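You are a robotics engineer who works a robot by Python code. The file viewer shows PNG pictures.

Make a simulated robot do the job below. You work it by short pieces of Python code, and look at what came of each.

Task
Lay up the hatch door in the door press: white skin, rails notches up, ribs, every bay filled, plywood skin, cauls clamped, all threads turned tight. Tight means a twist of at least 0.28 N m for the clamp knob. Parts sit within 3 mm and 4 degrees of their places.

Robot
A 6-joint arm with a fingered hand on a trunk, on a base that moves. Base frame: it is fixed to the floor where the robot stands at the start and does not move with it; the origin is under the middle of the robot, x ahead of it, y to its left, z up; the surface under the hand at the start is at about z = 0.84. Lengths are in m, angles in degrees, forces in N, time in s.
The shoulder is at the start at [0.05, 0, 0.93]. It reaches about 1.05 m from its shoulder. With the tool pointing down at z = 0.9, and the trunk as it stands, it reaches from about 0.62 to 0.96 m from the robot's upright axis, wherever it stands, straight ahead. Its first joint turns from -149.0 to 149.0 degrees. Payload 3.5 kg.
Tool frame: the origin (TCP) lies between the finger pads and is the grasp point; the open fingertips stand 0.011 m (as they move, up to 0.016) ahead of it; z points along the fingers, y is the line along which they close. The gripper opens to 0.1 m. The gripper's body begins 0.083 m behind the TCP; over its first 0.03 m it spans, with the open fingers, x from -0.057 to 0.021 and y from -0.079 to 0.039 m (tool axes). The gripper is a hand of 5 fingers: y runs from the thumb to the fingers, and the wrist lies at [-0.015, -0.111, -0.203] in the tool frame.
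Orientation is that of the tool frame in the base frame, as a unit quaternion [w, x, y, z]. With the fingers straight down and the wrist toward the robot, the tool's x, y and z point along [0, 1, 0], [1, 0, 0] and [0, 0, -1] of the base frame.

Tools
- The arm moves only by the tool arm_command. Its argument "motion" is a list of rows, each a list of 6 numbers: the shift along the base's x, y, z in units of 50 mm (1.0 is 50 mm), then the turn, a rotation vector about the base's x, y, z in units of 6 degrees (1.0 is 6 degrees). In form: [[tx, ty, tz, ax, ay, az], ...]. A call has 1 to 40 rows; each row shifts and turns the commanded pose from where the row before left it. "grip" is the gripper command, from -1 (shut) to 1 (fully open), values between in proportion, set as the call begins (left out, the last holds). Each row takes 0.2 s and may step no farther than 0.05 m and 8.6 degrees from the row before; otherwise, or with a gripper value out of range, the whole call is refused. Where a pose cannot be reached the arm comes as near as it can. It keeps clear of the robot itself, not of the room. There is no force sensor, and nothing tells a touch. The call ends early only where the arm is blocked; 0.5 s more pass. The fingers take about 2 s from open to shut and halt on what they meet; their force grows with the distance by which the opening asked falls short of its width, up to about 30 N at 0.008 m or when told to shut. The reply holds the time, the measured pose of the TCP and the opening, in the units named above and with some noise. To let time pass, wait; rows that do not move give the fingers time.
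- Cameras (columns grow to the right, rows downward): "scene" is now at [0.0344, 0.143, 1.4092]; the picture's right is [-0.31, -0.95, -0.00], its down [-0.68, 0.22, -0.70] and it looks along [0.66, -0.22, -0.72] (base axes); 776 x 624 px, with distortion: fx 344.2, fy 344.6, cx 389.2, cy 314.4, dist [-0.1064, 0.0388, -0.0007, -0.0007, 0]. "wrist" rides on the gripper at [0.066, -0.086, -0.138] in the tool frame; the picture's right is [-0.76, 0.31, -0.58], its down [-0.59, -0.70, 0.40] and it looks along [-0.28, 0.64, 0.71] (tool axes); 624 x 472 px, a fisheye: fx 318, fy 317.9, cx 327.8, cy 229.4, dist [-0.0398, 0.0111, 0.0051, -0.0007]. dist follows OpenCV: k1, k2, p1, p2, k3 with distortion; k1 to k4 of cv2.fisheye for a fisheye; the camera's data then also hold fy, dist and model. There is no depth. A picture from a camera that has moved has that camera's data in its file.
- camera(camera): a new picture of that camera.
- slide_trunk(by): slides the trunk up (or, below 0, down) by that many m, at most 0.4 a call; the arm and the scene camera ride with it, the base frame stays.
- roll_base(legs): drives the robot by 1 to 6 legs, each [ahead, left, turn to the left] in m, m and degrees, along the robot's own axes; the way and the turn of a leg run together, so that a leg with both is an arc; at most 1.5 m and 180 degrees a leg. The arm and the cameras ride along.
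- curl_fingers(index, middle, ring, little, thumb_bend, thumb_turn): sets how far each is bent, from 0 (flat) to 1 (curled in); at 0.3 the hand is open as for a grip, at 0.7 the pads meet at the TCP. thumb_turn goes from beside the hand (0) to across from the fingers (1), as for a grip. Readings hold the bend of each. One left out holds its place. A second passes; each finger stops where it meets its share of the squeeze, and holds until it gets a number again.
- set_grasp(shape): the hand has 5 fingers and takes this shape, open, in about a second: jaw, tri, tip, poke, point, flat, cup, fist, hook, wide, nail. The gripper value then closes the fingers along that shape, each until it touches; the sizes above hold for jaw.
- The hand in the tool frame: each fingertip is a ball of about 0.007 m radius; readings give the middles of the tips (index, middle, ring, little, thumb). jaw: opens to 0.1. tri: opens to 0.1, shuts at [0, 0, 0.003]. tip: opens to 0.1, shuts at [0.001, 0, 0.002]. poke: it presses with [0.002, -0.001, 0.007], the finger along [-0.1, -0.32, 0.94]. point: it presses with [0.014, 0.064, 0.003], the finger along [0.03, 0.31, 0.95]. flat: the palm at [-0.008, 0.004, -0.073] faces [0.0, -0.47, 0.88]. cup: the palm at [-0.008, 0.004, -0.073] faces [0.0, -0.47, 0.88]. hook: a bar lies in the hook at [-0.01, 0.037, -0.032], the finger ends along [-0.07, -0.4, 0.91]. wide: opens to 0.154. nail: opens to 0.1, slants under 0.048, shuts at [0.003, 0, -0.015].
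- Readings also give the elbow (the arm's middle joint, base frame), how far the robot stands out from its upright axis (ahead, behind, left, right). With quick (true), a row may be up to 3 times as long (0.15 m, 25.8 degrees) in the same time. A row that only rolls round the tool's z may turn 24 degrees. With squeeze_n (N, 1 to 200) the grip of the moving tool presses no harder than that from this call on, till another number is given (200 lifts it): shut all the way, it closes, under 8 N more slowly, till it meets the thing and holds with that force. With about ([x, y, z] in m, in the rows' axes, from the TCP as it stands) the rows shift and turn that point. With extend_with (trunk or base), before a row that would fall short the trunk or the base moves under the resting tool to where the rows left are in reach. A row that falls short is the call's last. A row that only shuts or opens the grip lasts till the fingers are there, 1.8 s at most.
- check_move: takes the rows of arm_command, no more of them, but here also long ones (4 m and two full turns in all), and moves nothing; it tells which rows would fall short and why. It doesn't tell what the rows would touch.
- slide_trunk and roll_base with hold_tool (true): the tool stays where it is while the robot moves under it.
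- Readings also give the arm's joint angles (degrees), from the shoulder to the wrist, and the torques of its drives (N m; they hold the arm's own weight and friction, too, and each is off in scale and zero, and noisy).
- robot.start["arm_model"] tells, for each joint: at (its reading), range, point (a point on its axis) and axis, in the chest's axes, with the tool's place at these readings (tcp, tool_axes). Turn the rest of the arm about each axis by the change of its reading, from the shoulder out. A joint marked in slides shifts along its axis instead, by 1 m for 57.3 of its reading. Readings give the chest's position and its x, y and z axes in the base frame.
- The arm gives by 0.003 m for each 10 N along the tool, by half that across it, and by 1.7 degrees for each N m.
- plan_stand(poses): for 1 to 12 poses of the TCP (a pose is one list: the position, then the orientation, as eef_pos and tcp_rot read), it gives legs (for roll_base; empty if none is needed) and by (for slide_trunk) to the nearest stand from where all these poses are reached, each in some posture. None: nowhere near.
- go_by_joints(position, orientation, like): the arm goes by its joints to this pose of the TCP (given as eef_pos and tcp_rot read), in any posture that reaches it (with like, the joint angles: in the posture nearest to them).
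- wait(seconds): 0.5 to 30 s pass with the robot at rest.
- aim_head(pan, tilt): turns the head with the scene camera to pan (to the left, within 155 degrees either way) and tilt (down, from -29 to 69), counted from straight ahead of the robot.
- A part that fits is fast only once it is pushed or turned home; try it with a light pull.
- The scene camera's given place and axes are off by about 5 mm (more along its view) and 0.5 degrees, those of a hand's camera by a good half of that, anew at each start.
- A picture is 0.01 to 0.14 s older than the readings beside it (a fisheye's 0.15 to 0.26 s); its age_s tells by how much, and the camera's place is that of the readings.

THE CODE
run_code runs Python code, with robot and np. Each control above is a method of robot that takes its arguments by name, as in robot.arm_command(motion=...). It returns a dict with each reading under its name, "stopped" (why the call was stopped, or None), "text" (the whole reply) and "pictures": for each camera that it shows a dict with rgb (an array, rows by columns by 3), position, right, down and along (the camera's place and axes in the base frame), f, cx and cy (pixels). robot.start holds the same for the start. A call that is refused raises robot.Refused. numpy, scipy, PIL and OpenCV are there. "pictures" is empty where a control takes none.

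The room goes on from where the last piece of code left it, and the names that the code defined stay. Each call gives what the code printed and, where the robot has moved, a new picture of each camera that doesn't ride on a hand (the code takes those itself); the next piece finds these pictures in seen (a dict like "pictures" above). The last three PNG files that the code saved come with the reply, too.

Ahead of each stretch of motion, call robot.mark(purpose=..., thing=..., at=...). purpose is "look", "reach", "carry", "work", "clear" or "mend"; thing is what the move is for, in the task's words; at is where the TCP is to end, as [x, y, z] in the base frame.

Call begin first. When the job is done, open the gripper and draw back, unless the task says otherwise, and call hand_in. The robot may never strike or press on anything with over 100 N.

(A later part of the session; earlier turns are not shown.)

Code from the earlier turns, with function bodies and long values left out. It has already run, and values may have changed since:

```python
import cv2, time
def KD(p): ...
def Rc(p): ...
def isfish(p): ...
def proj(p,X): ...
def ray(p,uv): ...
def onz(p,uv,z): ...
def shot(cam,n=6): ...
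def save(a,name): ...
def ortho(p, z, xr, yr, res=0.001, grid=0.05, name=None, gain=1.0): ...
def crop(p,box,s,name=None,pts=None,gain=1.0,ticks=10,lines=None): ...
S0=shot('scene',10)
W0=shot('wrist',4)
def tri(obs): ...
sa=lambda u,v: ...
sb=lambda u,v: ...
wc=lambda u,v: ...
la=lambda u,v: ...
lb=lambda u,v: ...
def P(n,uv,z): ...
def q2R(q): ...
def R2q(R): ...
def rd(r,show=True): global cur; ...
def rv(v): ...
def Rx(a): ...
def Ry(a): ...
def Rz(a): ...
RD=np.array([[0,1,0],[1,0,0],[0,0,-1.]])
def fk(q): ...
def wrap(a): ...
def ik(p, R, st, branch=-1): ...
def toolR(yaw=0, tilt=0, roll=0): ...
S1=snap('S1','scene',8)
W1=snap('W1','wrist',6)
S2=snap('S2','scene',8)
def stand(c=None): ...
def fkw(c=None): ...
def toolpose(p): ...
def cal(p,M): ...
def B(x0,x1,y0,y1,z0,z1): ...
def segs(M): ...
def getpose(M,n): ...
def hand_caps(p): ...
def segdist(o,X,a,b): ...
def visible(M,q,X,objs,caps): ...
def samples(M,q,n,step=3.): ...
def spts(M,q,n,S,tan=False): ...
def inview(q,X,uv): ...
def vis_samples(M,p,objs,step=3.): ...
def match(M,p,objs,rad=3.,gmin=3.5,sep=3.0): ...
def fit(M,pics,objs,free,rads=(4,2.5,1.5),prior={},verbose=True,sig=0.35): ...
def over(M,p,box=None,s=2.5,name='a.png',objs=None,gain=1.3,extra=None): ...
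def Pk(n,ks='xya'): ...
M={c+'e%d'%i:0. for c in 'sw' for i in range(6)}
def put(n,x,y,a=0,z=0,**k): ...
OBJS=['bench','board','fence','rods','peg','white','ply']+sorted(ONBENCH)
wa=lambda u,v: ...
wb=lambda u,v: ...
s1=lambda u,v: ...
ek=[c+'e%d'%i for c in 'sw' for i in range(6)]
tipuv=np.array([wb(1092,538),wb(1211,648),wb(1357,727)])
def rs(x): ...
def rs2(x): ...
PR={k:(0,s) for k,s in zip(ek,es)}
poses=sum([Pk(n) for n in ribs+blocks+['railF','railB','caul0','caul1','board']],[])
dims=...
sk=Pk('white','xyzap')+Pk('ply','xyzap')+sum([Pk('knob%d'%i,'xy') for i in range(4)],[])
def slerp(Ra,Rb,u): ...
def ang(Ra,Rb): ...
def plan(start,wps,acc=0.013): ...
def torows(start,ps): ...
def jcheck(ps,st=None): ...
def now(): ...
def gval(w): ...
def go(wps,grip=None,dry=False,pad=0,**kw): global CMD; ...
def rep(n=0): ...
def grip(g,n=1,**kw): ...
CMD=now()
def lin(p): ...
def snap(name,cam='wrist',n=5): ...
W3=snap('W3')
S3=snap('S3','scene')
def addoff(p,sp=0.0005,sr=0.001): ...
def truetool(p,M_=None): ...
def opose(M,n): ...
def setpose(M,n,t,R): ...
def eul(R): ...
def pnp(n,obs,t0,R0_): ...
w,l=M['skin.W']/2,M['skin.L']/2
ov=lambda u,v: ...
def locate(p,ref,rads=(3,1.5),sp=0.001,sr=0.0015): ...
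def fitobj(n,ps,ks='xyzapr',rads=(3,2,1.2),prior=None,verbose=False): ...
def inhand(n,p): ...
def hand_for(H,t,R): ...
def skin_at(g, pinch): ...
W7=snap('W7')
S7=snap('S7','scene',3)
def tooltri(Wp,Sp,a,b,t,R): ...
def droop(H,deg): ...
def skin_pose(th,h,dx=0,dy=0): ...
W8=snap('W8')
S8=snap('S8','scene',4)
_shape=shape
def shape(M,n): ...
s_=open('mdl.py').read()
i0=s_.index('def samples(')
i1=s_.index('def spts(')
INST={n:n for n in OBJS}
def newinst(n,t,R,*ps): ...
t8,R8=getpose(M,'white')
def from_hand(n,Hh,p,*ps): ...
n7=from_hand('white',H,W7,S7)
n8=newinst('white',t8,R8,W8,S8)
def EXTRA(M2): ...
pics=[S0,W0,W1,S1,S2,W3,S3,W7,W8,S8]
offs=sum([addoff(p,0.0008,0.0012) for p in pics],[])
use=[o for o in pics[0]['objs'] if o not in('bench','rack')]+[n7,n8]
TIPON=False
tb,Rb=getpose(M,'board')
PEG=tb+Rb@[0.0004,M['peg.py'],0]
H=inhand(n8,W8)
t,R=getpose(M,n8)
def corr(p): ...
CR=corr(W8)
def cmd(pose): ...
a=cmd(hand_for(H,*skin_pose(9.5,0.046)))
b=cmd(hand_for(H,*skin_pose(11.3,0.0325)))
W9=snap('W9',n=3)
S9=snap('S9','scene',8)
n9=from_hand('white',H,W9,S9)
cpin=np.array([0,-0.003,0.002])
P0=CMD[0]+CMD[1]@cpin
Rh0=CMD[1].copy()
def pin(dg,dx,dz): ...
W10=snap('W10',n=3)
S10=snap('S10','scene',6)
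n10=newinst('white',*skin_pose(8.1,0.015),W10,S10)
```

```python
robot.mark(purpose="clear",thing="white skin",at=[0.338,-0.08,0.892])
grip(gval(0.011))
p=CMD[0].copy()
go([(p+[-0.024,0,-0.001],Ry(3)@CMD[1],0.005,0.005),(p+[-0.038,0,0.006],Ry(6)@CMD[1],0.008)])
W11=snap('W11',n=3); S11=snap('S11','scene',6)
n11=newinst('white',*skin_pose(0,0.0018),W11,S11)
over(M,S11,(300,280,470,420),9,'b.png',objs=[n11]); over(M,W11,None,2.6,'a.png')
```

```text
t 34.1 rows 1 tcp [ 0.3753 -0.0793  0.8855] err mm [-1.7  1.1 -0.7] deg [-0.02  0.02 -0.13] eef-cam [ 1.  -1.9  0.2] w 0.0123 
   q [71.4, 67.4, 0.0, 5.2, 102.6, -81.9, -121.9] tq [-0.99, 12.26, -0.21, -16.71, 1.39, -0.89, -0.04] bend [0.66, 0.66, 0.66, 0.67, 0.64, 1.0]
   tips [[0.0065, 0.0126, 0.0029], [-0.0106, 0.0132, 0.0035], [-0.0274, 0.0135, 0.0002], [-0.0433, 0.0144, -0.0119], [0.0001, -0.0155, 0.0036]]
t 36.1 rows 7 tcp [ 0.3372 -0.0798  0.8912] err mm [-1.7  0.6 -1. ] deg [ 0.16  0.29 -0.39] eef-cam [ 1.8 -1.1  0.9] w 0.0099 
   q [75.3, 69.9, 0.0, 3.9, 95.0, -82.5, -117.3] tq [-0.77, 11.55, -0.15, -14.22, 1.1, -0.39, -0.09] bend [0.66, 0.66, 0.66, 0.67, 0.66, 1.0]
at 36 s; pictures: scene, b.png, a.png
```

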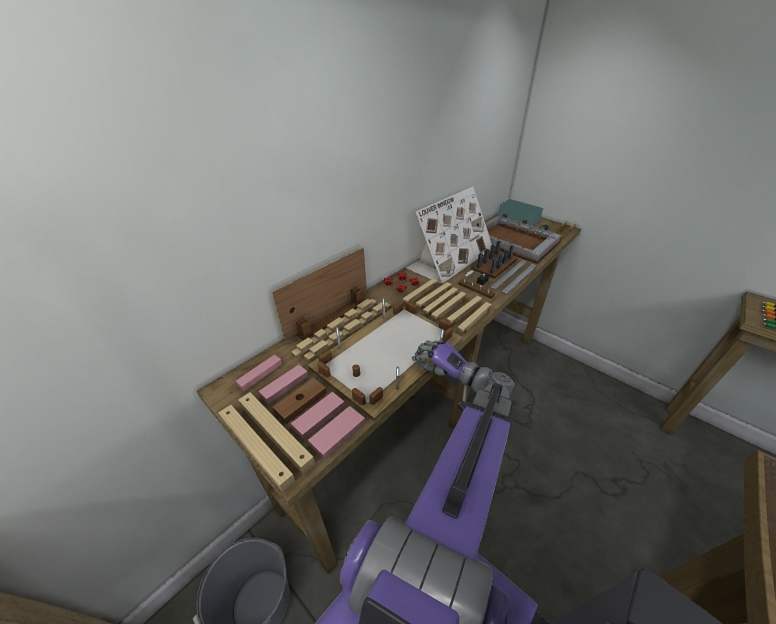

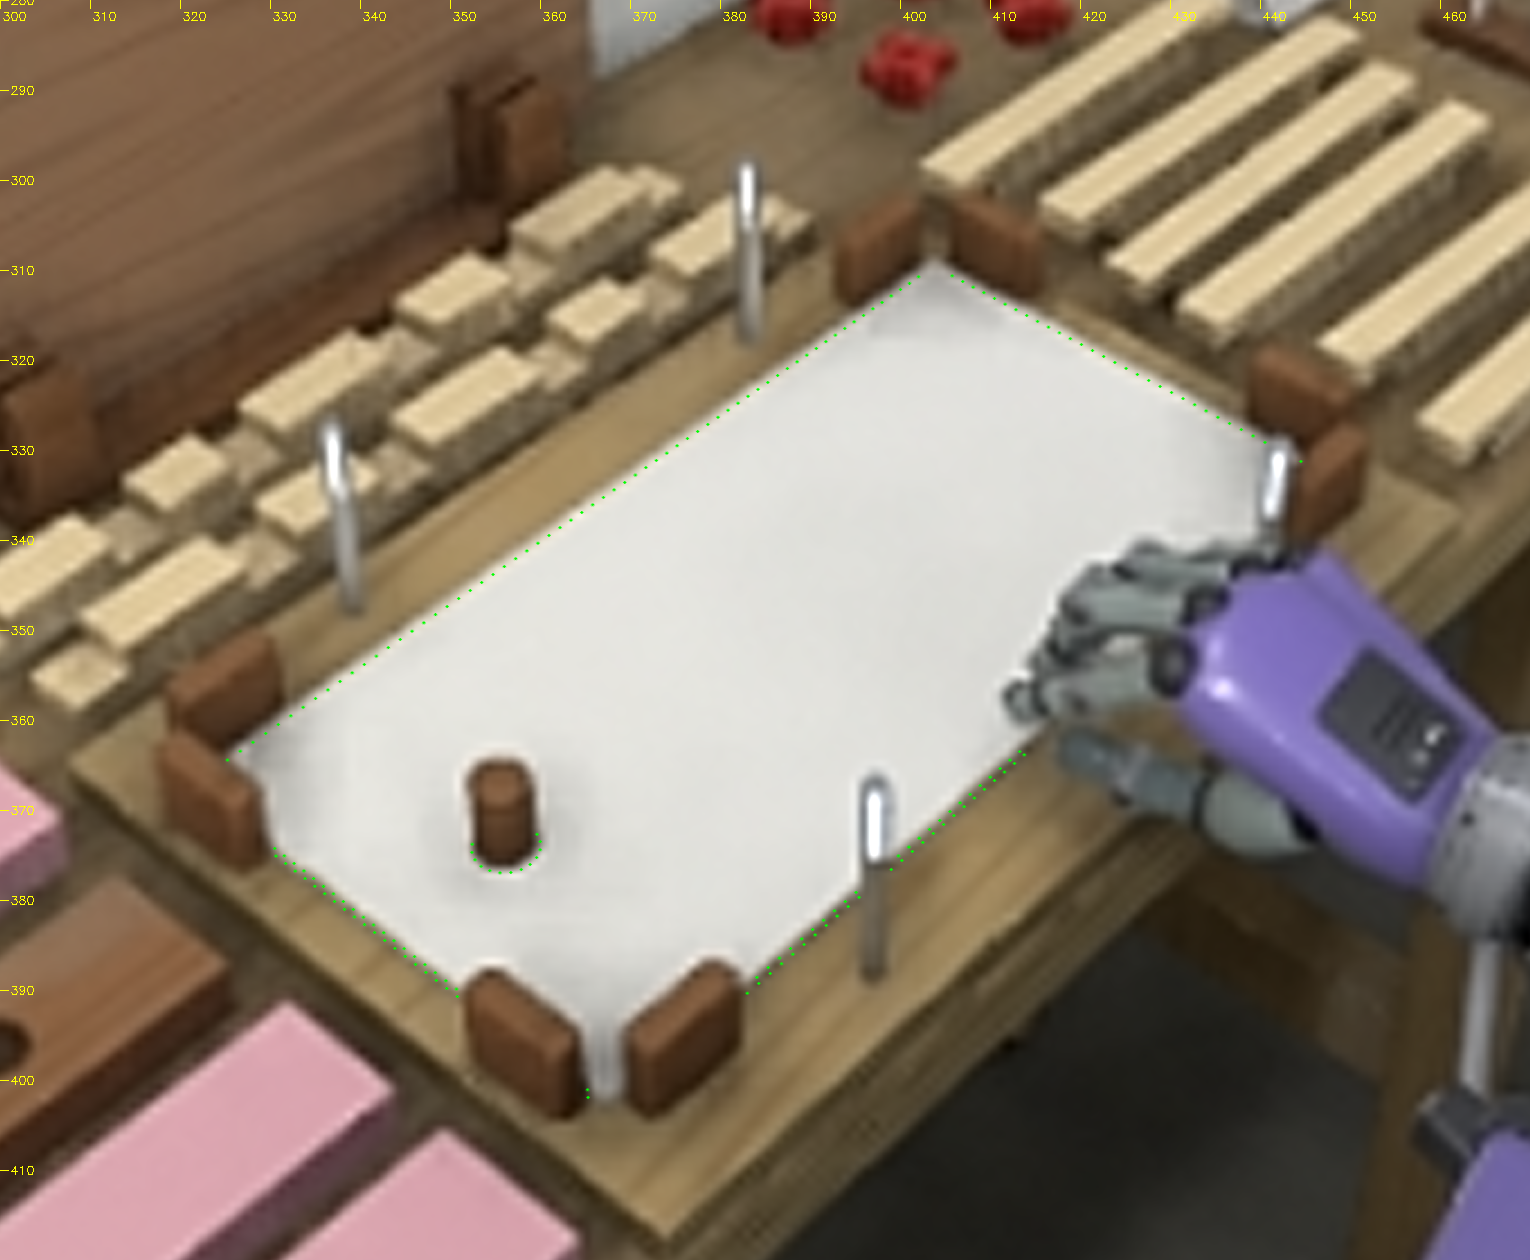

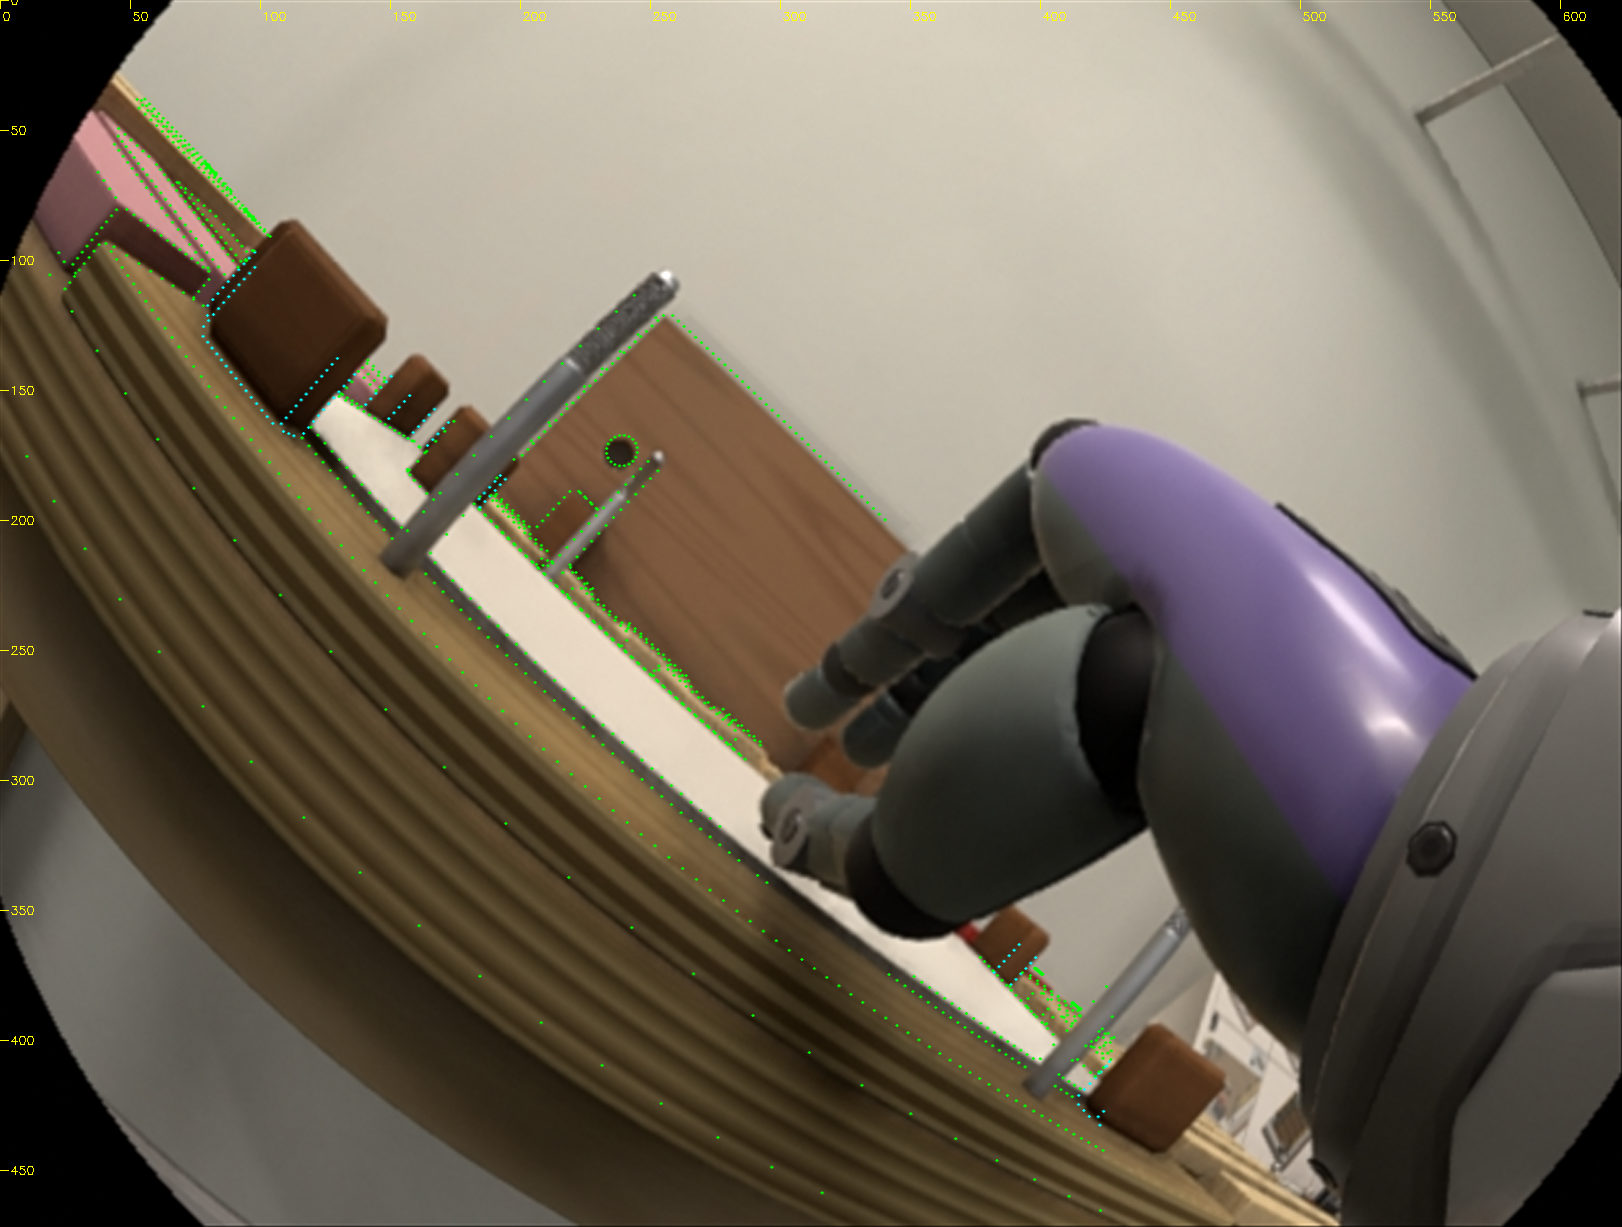

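```python
def onx(p,uv,x):
    q=cal(p,M); d=ray(q,uv); return q['position']+d*((x-q['position'][0])/d[...,0])[...,None]
for p in (W10,W11):
    p['use']=['rods','ply','foamD',n11] if p is W11 else ['rods','ply']
    locate(p,p['use'])
xr=tb[0]-M['rod.X']
print('rod',onx(W10,[ov(711,184),ov(700,192),ov(603,275),ov(357,510)],xr)-tb)
print('rod',onx(W11,[ov(667,278),ov(657,287),ov(570,366),ov(396,563)],xr)-tb)
print('fence top',onx(W10,[ov(274,136),ov(358,228)],tb[0]-0.107)-tb, onx(W11,[ov(294,221),ov(382,313)],tb[0]-0.107)-tb)
crop(W10,(210,55,290,125),14,'a.png',gain=1.5)
fitobj(n11,[W11,S11],'xyza')
robot.mark(purpose="reach",thing="rail",at=[0.6224,-0.080,0.858])
go([((0.345,-0.08,0.95),toolR(0,45),0.03,0.04),((0.50,-0.08,1.00),toolR(0,12),0.04,0.06),((0.6224,-0.080,0.925),toolR(0,0),0.035)],grip=gval(0.05))
r=rd(robot.set_grasp(shape='tri')); print(cur['fingertips'])
W12=snap('W12'); over(M,W12,None,2.6,'b.png')
```

```text
W10 off mm [-0.6 -0.8  1.4  1.1 -1.8 -1.2]
W11 off mm [-0.3 -0.9 -1.  -0.6 -5.5  2. ]
rod [[-0.1177  0.0951  0.0857]
 [-0.1177  0.0951  0.0829]
 [-0.1177  0.0941  0.0586]
 [-0.1177  0.0944  0.0022]]
rod [[-0.1177  0.0948  0.0843]
 [-0.1177  0.0948  0.0813]
 [-0.1177  0.0953  0.0562]
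 [-0.1177  0.0941  0.0014]]
fence top [[-0.107   0.1779  0.0364]
 [-0.107   0.1419  0.036 ]] [[-0.107   0.1829  0.0353]
 [-0.107   0.1426  0.0358]]
white@4 [ 0.4545 -0.0822  0.8595] eul [-0.03  0.    0.  ] sd [0.47 0.61 0.09 0.18]
t 39.8 rows 13 tcp [ 0.6217 -0.0795  0.9254] err mm [-0.7  0.5  0.4] deg [-0.18  0.04 -0.27] eef-cam [ 0.9 -0.9  0.8] w 0.0473 
   q [42.0, 91.8, 0.0, 13.4, 26.1, -64.8, -47.4] tq [-0.06, 15.64, -0.3, -0.04, 0.52, 0.86, -0.16] bend [0.51, 0.5, 0.5, 0.5, 0.51, 1.0]
{'stopped': None, 'time_s': 40.7, 'eef_pos': [0.6224, -0.0806, 0.9262], 'tcp_rot': [0.001, 0.708, 0.706, -0.003], 'gripper_width': 0.0972, 'bend': [0.3, 0.31, 0.92, 0.91, 0.32, 0.99], 'joint angles': [42.0, 91.8, 0.0, 13.4, 26.1, -64.8, -47.4], 'joint torques': [-0.76, 15.54, -0.9, 0.69, 0.53, 0.83, -0.02], 'robot x, y, heading': [-0.0714, 0.3824, -0.0], 'chest position': [-0.0691, 0.3825, 1.1062]}
[[0.0087, 0.0552, 0.0004], [-0.0097, 0.0557, 0.0043], [-0.0236, -0.0166, -0.0386], [-0.0346, -0.0139, -0.0411], [-0.0002, -0.0578, 0.0028]]
at 41 s; pictures: scene, a.png, b.png
```

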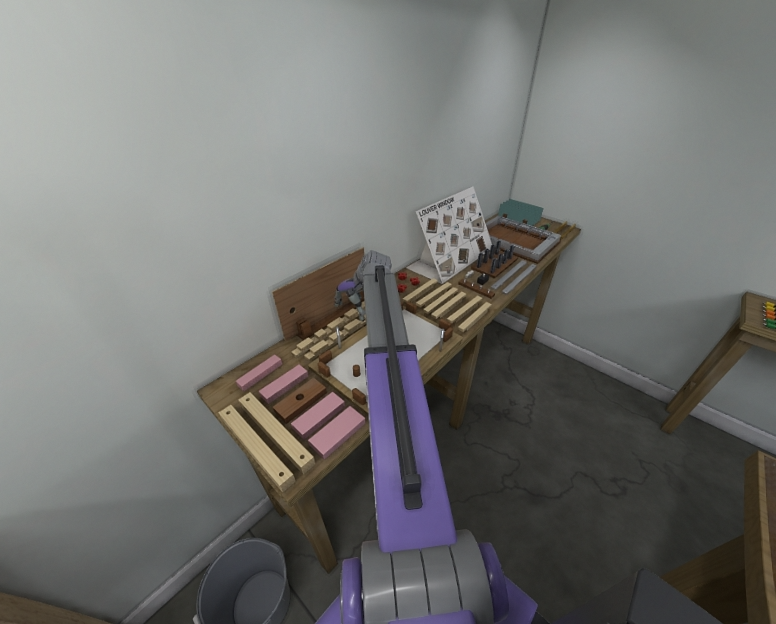

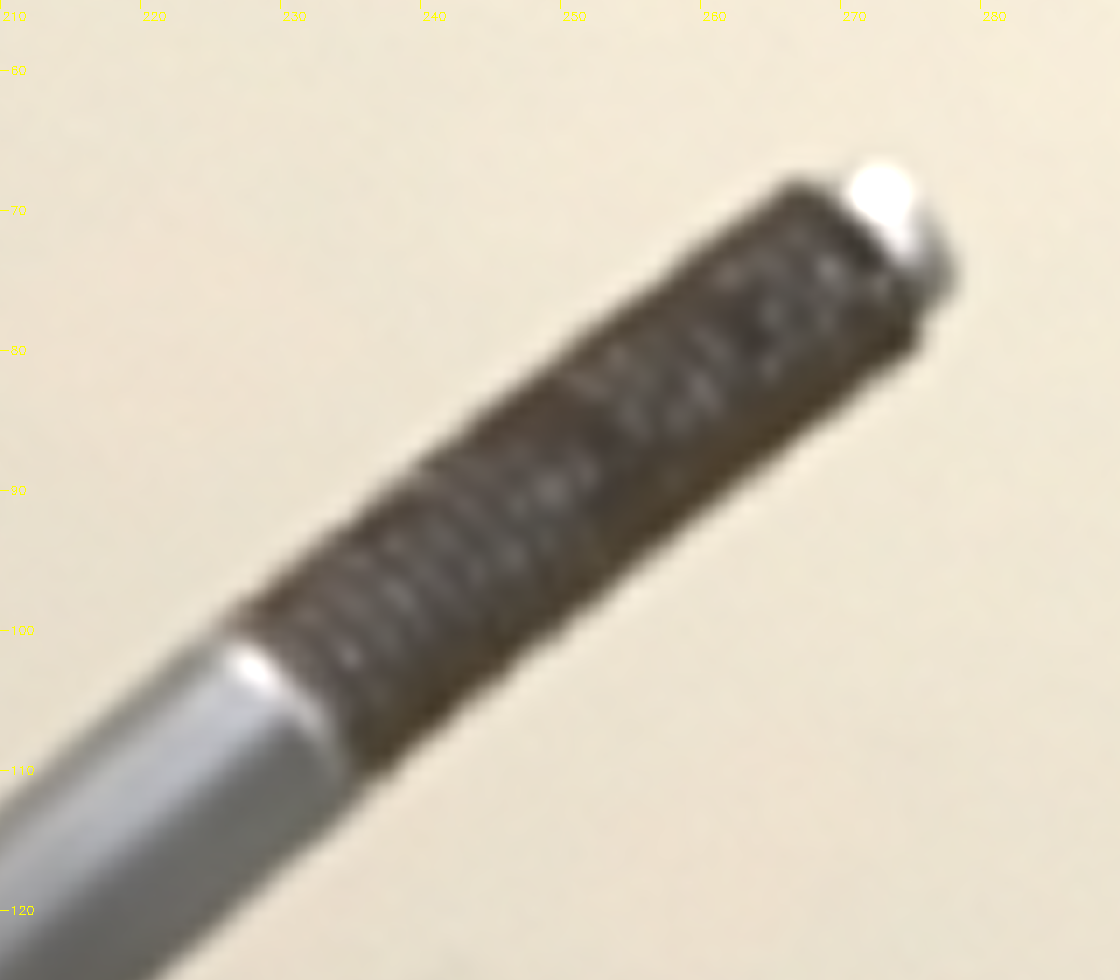

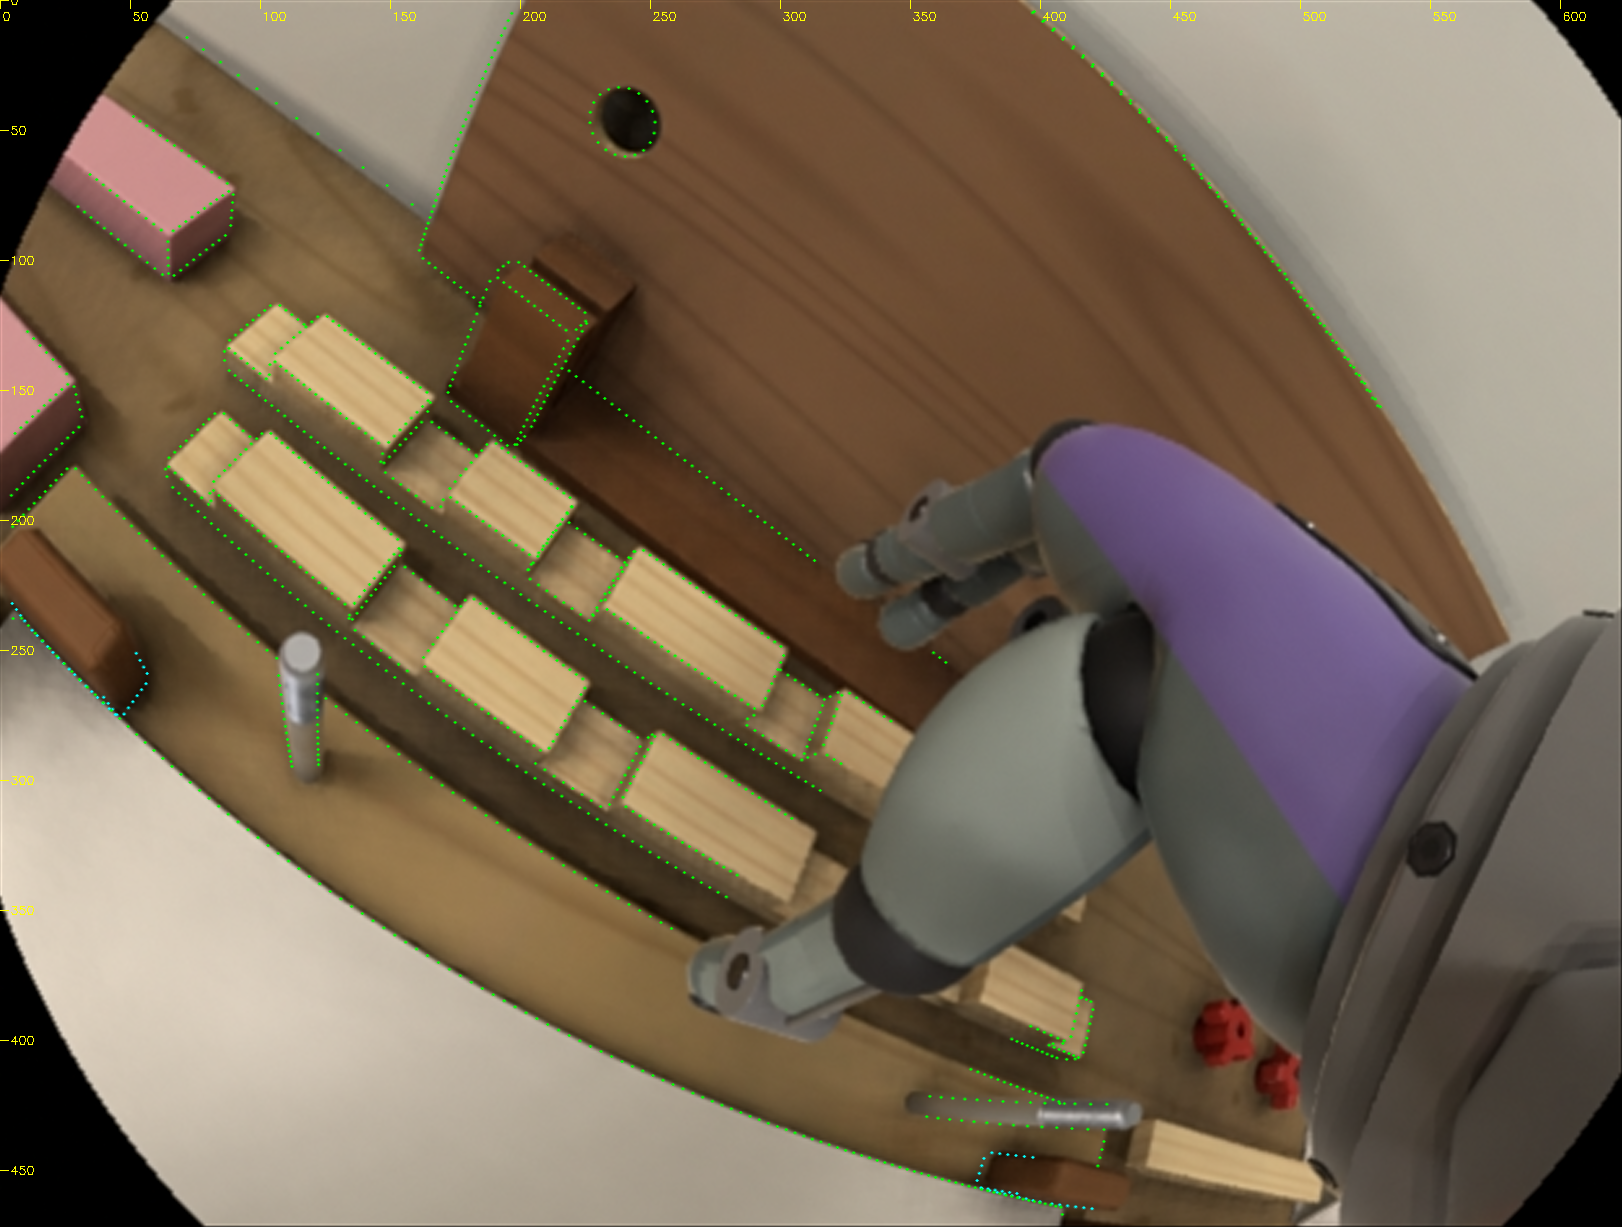

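```python
M.update({'f.H':0.036,'rod.H':0.0835,'rod.R':0.0038,'peg.H':0.034})
setpose(M,n11,*skin_pose(0,0.0018))
def refs(p,excl=()):
    return [o for o in p['objs'] if o.split('@')[0] not in ('bench','rack','ply','fence')+tuple(excl) and not o.startswith('knob')]
locate(W12,refs(W12,['white']))
fitobj(n11,[W12,S11],'xya'); fitobj('railF',[W12],'xya'); fitobj('railB',[W12],'xya')
CR=corr(W12); print(CR[0],eul(CR[1]))
t,R=getpose(M,'railF')
g=(t+[0.0012,0,0.0155+0.0005],toolR(eul(R)[0],0))
go([cmd((g[0]+[0,0,0.026],g[1]))+(0.007,0.005),cmd(g)+(0.006,)],grip=gval(0.034))
print(cur['fingertips'])
W13=snap('W13',n=3); crop(W13,(200,180,440,400),5,'a.png',gain=1.3)
```

```text
W12 off mm [-0.7  0.4  0.9 -0.  -0.4  0.2]
white@4 [ 0.4537 -0.0821  0.8597] eul [-0.03  0.    0.  ] sd [0.05 0.58 0.04]
railF [ 0.6224 -0.0802  0.842 ] eul [0. 0. 0.] sd [0.06 0.07 0.03]
railB [ 0.6699 -0.0622  0.842 ] eul [-178.21    0.      0.  ] sd [0.07 0.08 0.05]
[ 0.0016 -0.0008 -0.0014] [ 0.28 -0.02  0.19]
t 43.3 rows 11 tcp [ 0.6254 -0.0806  0.8576] err mm [0.2 0.4 1. ] deg [-0.33  0.08 -0.03] eef-cam [ 0.2 -0.6  0. ] w 0.0347 
   q [41.9, 86.4, 0.0, 13.7, 27.6, -60.2, -50.6] tq [-1.47, 13.72, -0.81, -4.16, 0.43, 0.41, -0.13] bend [0.56, 0.57, 0.94, 0.95, 0.56, 1.0]
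[[0.0087, 0.0244, 0.0041], [-0.0096, 0.0232, 0.0032], [-0.0235, -0.0171, -0.0413], [-0.0341, -0.016, -0.0485], [-0.0002, -0.0256, 0.0031]]
at 43 s; pictures: scene, a.png
```

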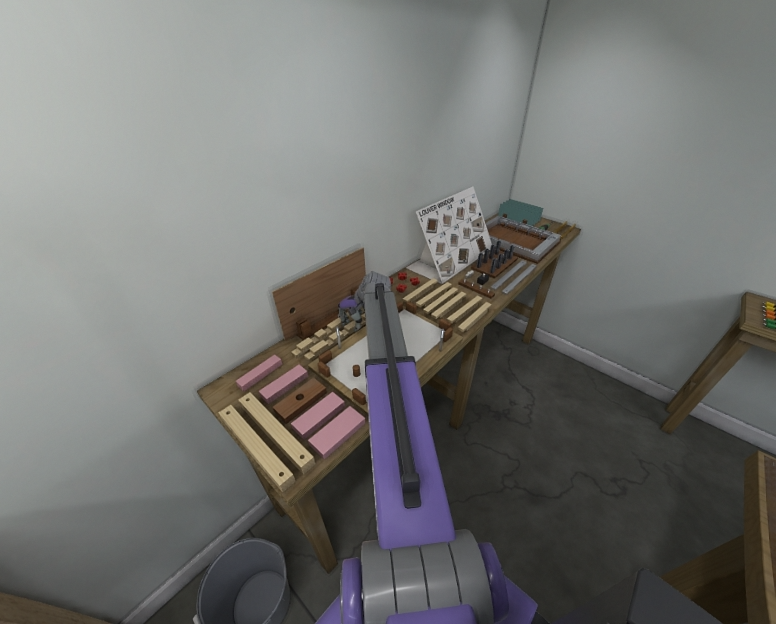

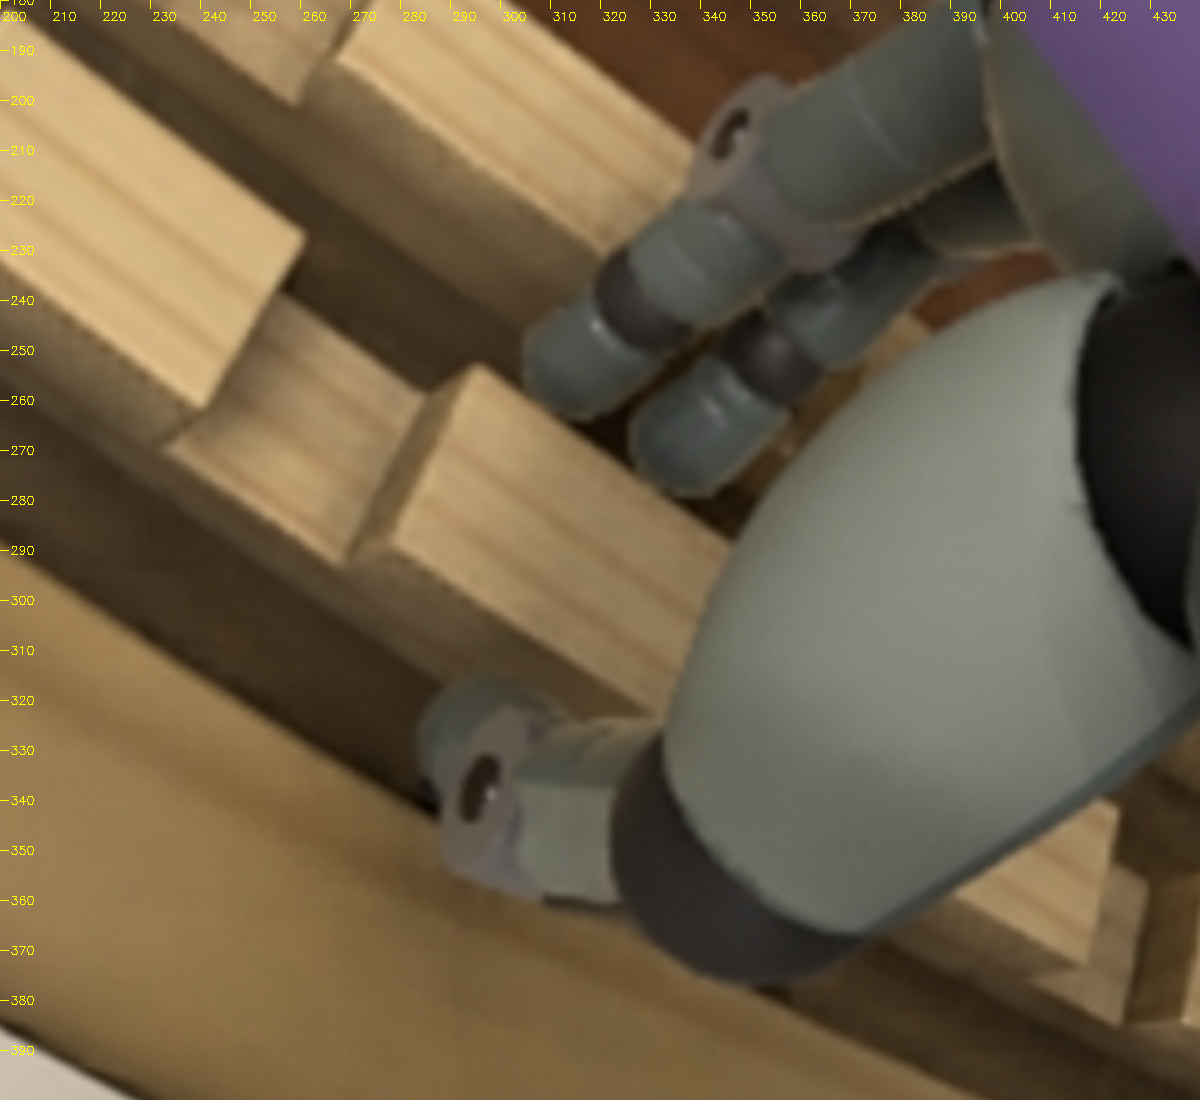

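```python
grip(-1,squeeze_n=22)
W14=snap('W14',n=3)
H=inhand('railF',W14); print(H[0])
DOOR=np.array([M['board.x']+0.0003,M['board.y'],M['board.z']]); ZS=DOOR[2]+0.0036
farT=(np.array([DOOR[0]+0.0826,DOOR[1],ZS]),Rb)
robot.mark(purpose="carry",thing="rail",at=[0.535,-0.08,0.877])
p=CMD[0].copy(); hv=cmd(hand_for((H[0]*[1,0,1],H[1]),farT[0]+[0,0,0.042],farT[1]))
go([(np.r_[p[:2],0.982],CMD[1],0.028,0.03),(np.r_[hv[0][:2],0.982],hv[1],0.025,0.03),hv+(0.02,)])
W15=snap('W15'); nf=from_hand('railF',(H[0]*[1,0,1],H[1]),W15)
over(M,W15,None,2.6,'a.png')
```

```text
t 44.7 rows 1 tcp [ 0.6237 -0.0805  0.8566] err mm [-1.5  0.4 -0. ] deg [-0.33  0.15 -0.08] eef-cam [ 2.6 -0.1  0. ] w 0.0199 
   q [41.9, 86.3, 0.0, 13.7, 27.6, -60.2, -50.6] tq [-1.38, 15.62, -1.08, -3.27, 0.64, 1.02, -0.04] bend [0.64, 0.65, 0.95, 0.97, 0.59, 1.0]
   tips [[0.0089, 0.0137, 0.0046], [-0.0096, 0.0141, 0.0038], [-0.0238, -0.0167, -0.0423], [-0.0328, -0.0155, -0.0492], [-0.0003, -0.0213, 0.003]]
[ 0.0004 -0.0013  0.0146]
t 47.6 rows 12 tcp [ 0.5377 -0.0814  0.9158] err mm [ 0.8  0.1 -0.8] deg [-0.19  0.04 -0.21] eef-cam [-1.4  0.9  0.3] w 0.0134 
   q [47.1, 91.1, 0.0, 10.0, 28.6, -67.0, -53.2] tq [-0.57, 14.81, -0.47, 0.7, 0.61, 0.81, -0.16] bend [0.65, 0.65, 1.0, 1.0, 0.59, 1.0]
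at 48 s; pictures: scene, a.png
```

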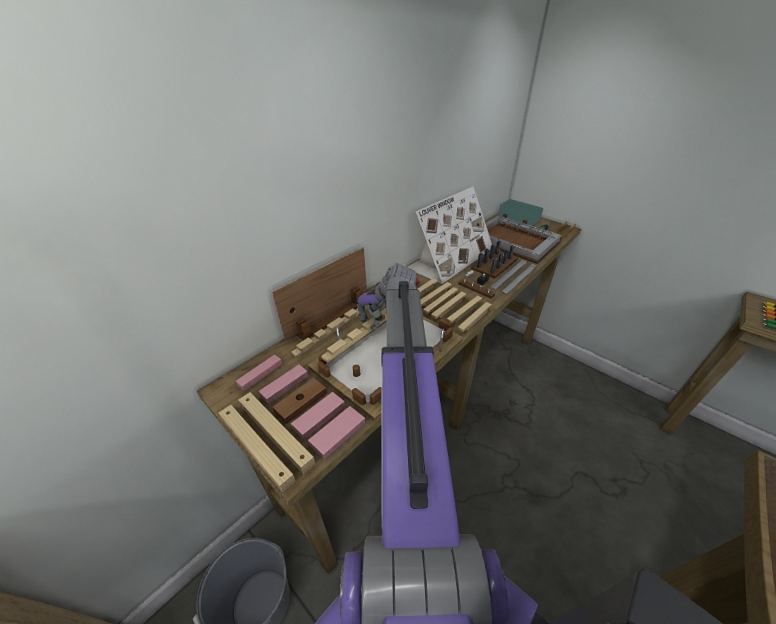

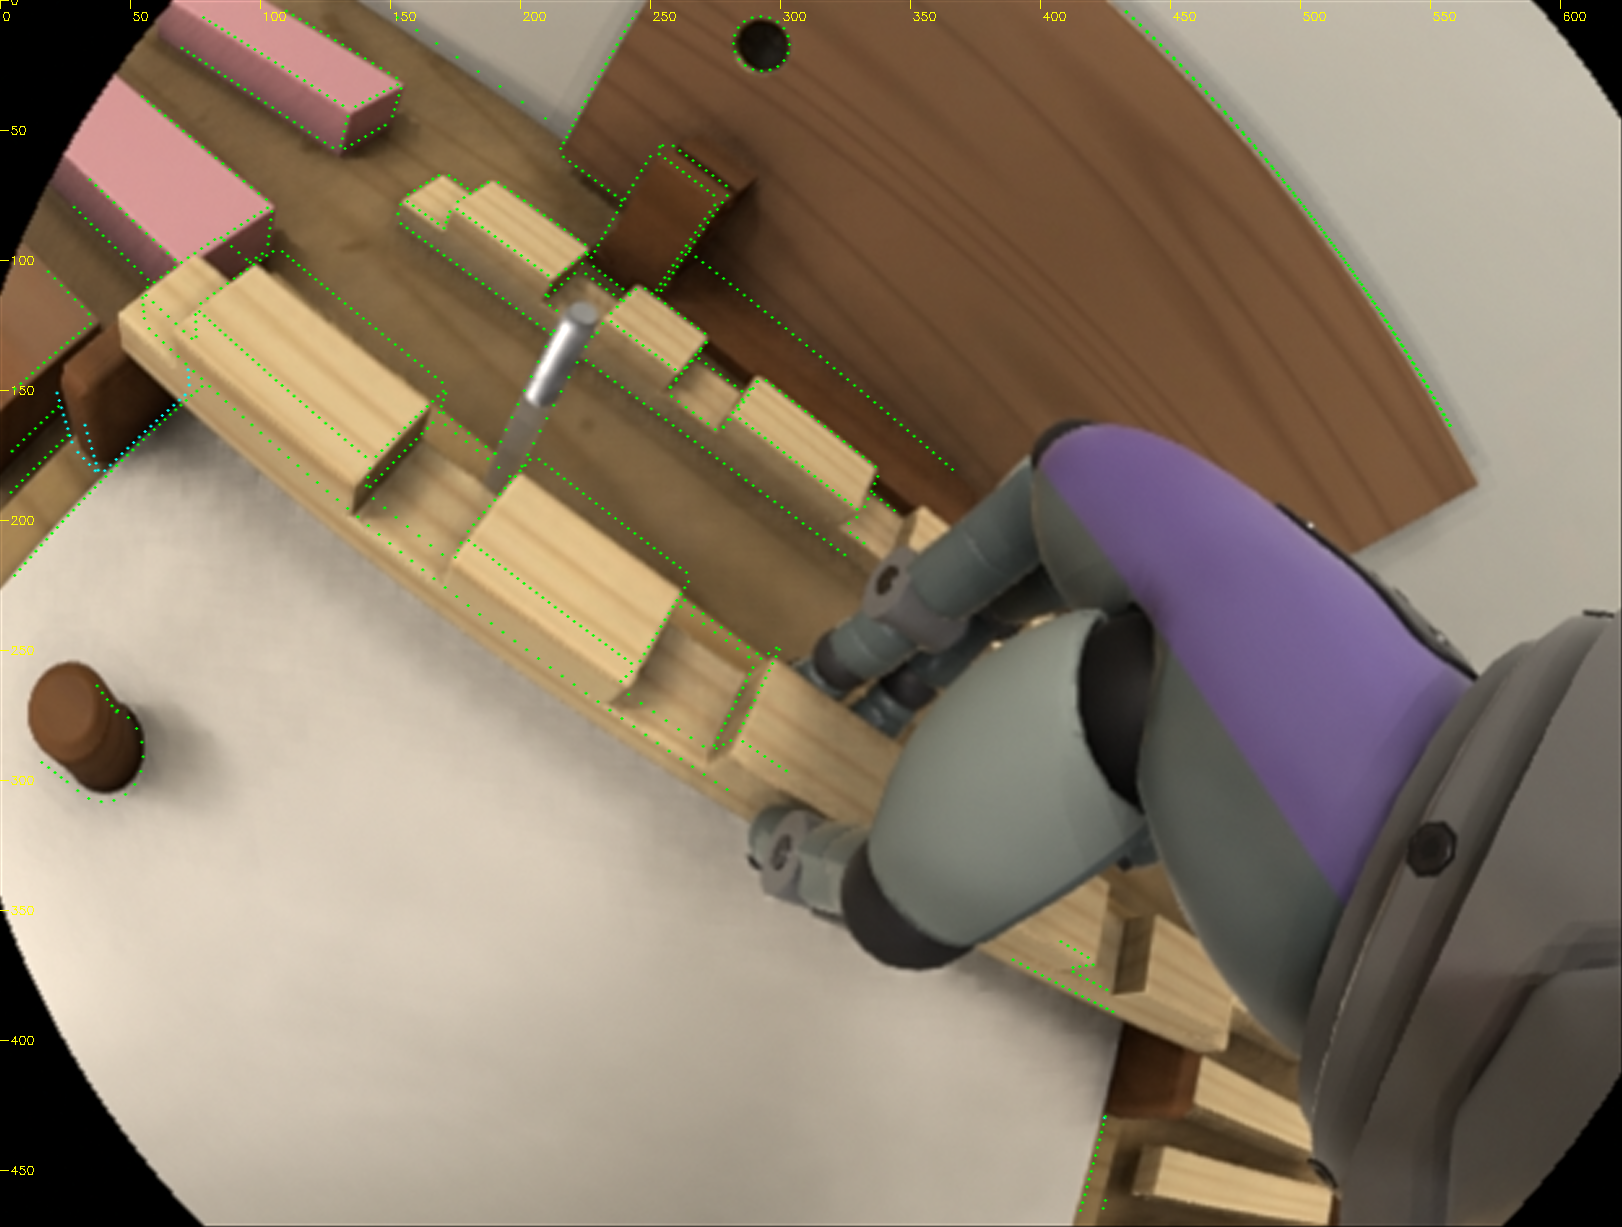

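```python
from matplotlib.path import Path as MPath
```

```text
Traceback (most recent call last):
  File "code34", line 2, in <module>
    from matplotlib.path import Path as MPath
ModuleNotFoundError: No module named 'matplotlib'
at 48 s; pictures: none, as the robot has not moved
```

```python
HM=np.zeros((472,624),np.uint8)
cv2.fillPoly(HM,[(np.array([(1028,440),(1075,415),(1160,427),(1290,500),(1480,672),(1540,632),(1624,602),(1624,1230),(1305,1230),(1292,1085),(1195,990),(1135,835),(1075,700),(1082,610),(1030,540)])/2.6).astype(np.int32)],1)
HM=cv2.dilate(HM,np.ones((7,7),np.uint8))
_hc=hand_caps
def hand_caps(p):
    if p['cam']!='wrist': return _hc(p)
    st=p['st']; t,R=toolpose(p); tp=np.array(st['fingertips']); caps=[]
    for i,x in enumerate((0.009,-0.01,-0.028,-0.045)):
        m=np.array([x,0.03,-0.075]); b=st['bend'][i]
        mid=(m+tp[i])/2+[0,0.008*min(1,b/0.6),0.0] if b<0.8 else np.array([x,0.02,-0.03])
        caps+=[(m,mid,0.0115),(mid,tp[i],0.0105)]
    u=(tp[4][1]+0.058)/0.049; mc=np.array([0.002,-0.047+0.013*u,-0.053+0.007*u]); ip=tp[4]+[0,-0.004-0.006*u,-0.018]
    caps+=[(np.array([0.003,-0.025,-0.088]),mc,0.0165),(mc,ip,0.0125),(ip,tp[4],0.012)]
    return [(t+R@a,t+R@b,r) for a,b,r in caps]
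_iv=inview
def inview(q,X,uv):
    k=_iv(q,X,uv)
    if isfish(q):
        u=np.clip(np.nan_to_num(uv).round().astype(int),0,[623,471]); k&=HM[u[:,1],u[:,0]]==0
    return k
M[nf+'.x']-=0.0037
locate(W15,refs(W15,['railF','white']))
fitobj(nf,[W15],rads=(6,4,2,1.2))
H=inhand(nf,W15); print(H[0],eul(RD@H[1]))
over(M,W15,None,2.6,'a.png')
```

```text
W15 off mm [-2.2 -0.5  2.3  1.2 -1.  -1.4]
railF@0 [ 0.5329 -0.0817  0.902 ] eul [1.56 0.02 0.51] sd [0.08 0.05 0.09 0.03 0.2  0.05]
[ 0.0002 -0.0027  0.0162] [ 1.34 -0.07  0.58]
at 48 s; pictures: a.png
```

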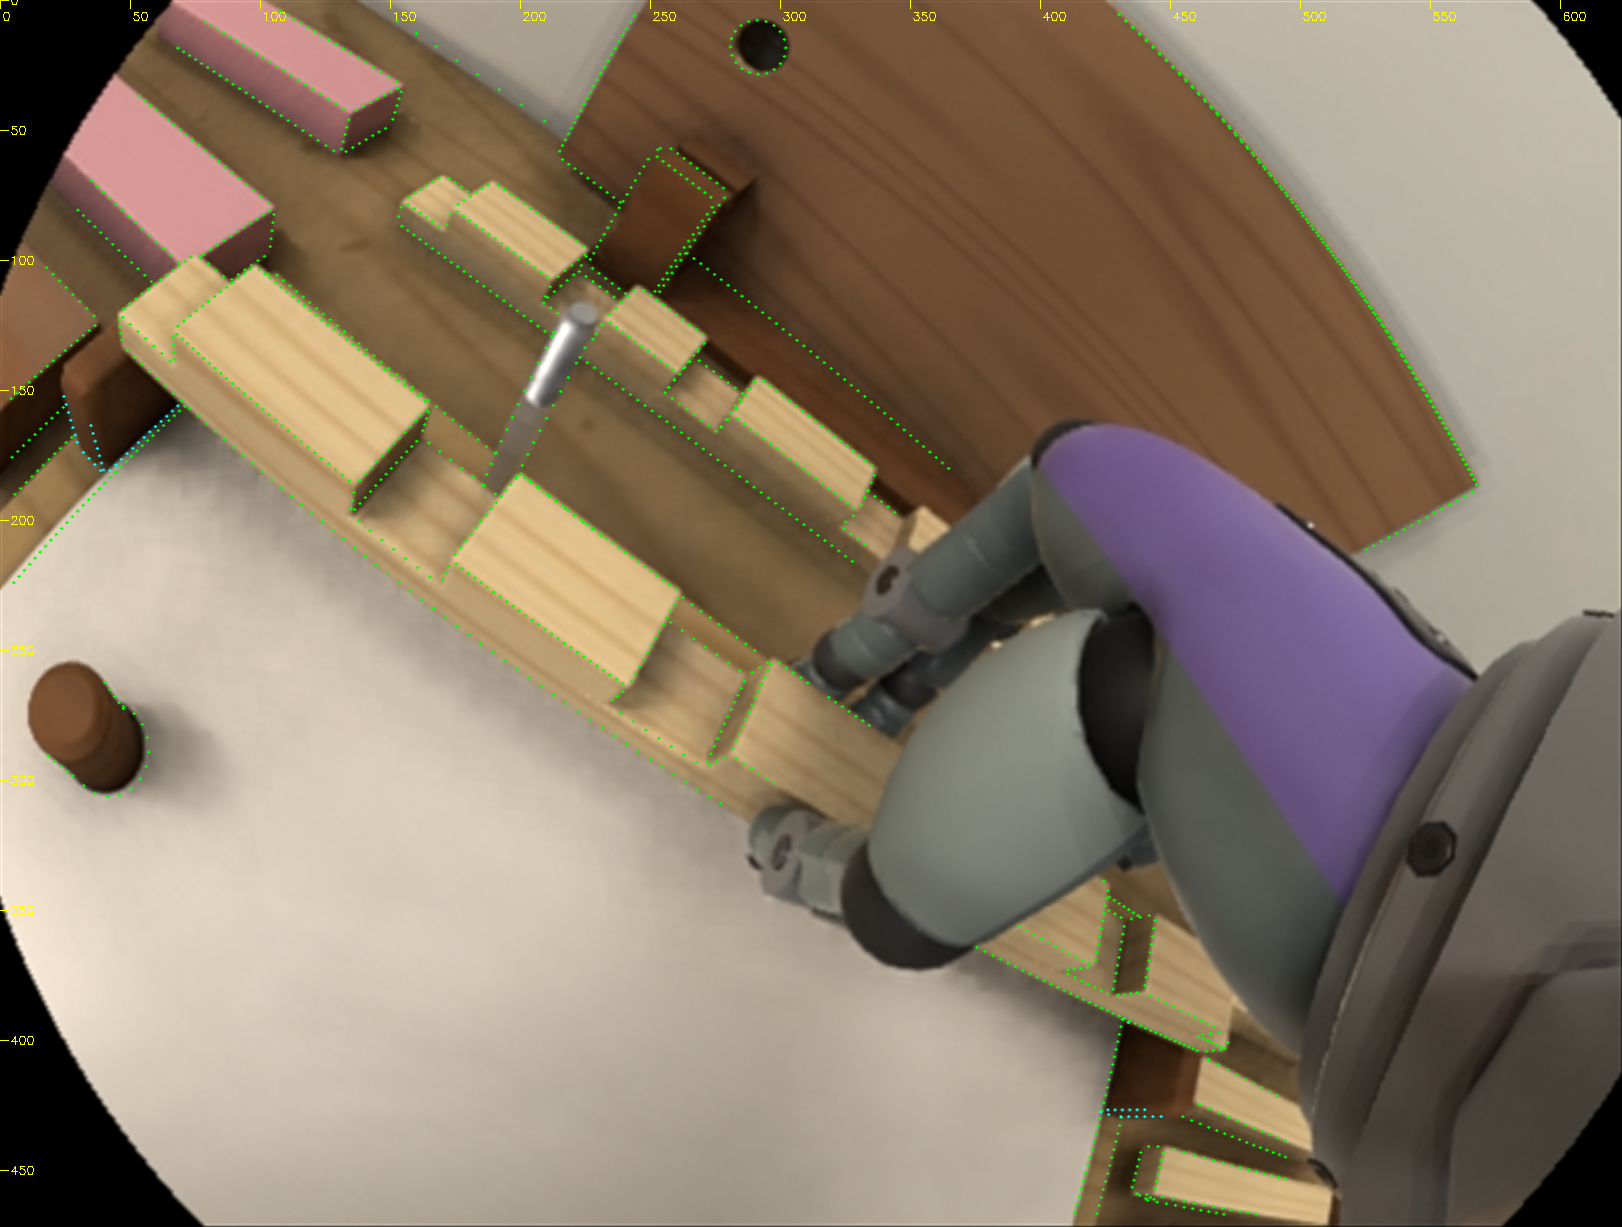

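```python
s_=open('mdl.py').read(); i0=s_.index('def samples('); i1=s_.index('def spts(')
t_=s_[i0:i1].replace("if n in('white','ply') and","if n.split('@')[0]=='white' and n!='white' and n not in('white@0','white@1','white@2'): continue\n        if n.split('@')[0] in('white','ply') and").replace("if n=='fence' and ((ax!=2 and s2==1)): continue","if n=='fence' and (ax==2 or s2==1 or b[1,ax]-b[0,ax]<0.02): continue")
exec(t_)
TIPON=True
W13['use']=W14['use']=[o for o in W12['objs'] if o not in('railF','bench','rack')]
pics=[S0,W0,W1,S1,S2,W3,S3,W7,W8,S8,W12,W13,W15,S11]
offs=sum([addoff(p,0.0012,0.0015) for p in pics],[])
useall=lambda ps:sorted(set(o for p in ps for o in p['objs'] if o not in('bench','rack')))
import io,contextlib
def quiet(f,*a,**k):
    with contextlib.redirect_stdout(io.StringIO()): return f(*a,**k)
dims2=[d for d in dims]+['skin.T']
sd=quiet(fit,M,pics,useall(pics),ek+offs+poses+dims2+Pk('white','xyz')+Pk('ply','xyzpa')+Pk(n7,'xyzapr')+Pk(n8,'xyzapr')+Pk(n11,'xya')+Pk(nf,'xyzapr')+sk[10:],rads=(2,1.5),prior=PR)
TIPON=False
def show(ks): print('; '.join('%s %.4f'%(k,M[k]) for k in ks))
show(ek+Pk('board','xyza')+dims2+Pk('ply','xyzpa')+Pk(n11,'xya'))
for p in pics:
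    if p['cam']=='wrist': print(p['name'],np.round([M[p['name']+'_%d'%i]*1000 for i in range(6)],1))
t,R=getpose(M,nf); print(t,eul(R)); print(corr(W15)[0])
```

```text
se0 0.0064; se1 0.0031; se2 0.0011; se3 0.0038; se4 0.0016; se5 0.0005; we0 0.0035; we1 -0.0009; we2 -0.0023; we3 0.0022; we4 0.0007; we5 -0.0016; board.x 0.4523; board.y -0.0804; board.z 0.8567; board.a 0.0334; rail.L 0.3699; rail.W 0.0242; rail.H 0.0228; rail.ne 0.0220; rail.n 0.0235; rail.s0 0.0545; rail.s1 0.0403; rail.s2 0.0566; rail.s3 0.0322; rib.L 0.1890; rib.W 0.0212; foam.L 0.1367; foam.H 0.0215; lock.R 0.0113; lock.hx 0.0001; lock.hy -0.0003; caul.L 0.2738; caul.W 0.0352; caul.H 0.0322; caul.D 0.2365; caul.R 0.0053; skin.W 0.1889; skin.L 0.3707; skin.hx -0.0002; skin.hy 0.1355; skin.R 0.0109; board.z 0.8567; board.W 0.2737; board.L 0.4106; rod.X 0.1178; rod.Y 0.0992; rod.oy -0.0051; rod.R 0.0035; peg.px 0.0009; peg.py 0.1356; peg.R 0.0103; bench.z 0.8406; f.X 0.0962; f.Y 0.1883; f.T 0.0117; knob.H 0.0215; foamA.W 0.0318; foamB.W 0.0396; foamC.W 0.0475; foamD.W 0.0557; lock.W 0.0540; skin.T 0.0035; ply.x 0.7373; ply.y -0.0800; ply.z 0.9429; ply.p 0.0116; ply.a 0.0149; white@4.x 0.4538; white@4.y -0.0809; white@4.a -0.0395
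W0 [ 0.1 -0.2  0.6  0.8 -1.2 -0.2]
W1 [-0.3 -1.1 -0.9 -0.1  1.1 -0.2]
W3 [ 1.   0.7 -1.  -0.4  1.5  0.3]
W7 [ 0.9 -0.5 -0.6 -1.3  0.4  0.2]
W8 [ 0.3  0.7 -0.3  0.4  0.2 -0. ]
W12 [ 0.   0.3 -0.2  0.8 -0.6  0.8]
W13 [ 0.   0.8  0.2 -2.   0.1 -0.7]
W15 [-1.7 -0.6  1.3  1.6 -0.7 -1.2]
[ 0.533  -0.0817  0.9007] [ 1.58 -0.29  0.55]
[ 0.0008  0.0004 -0.0005]
at 48 s; pictures: none, as the robot has not moved
```

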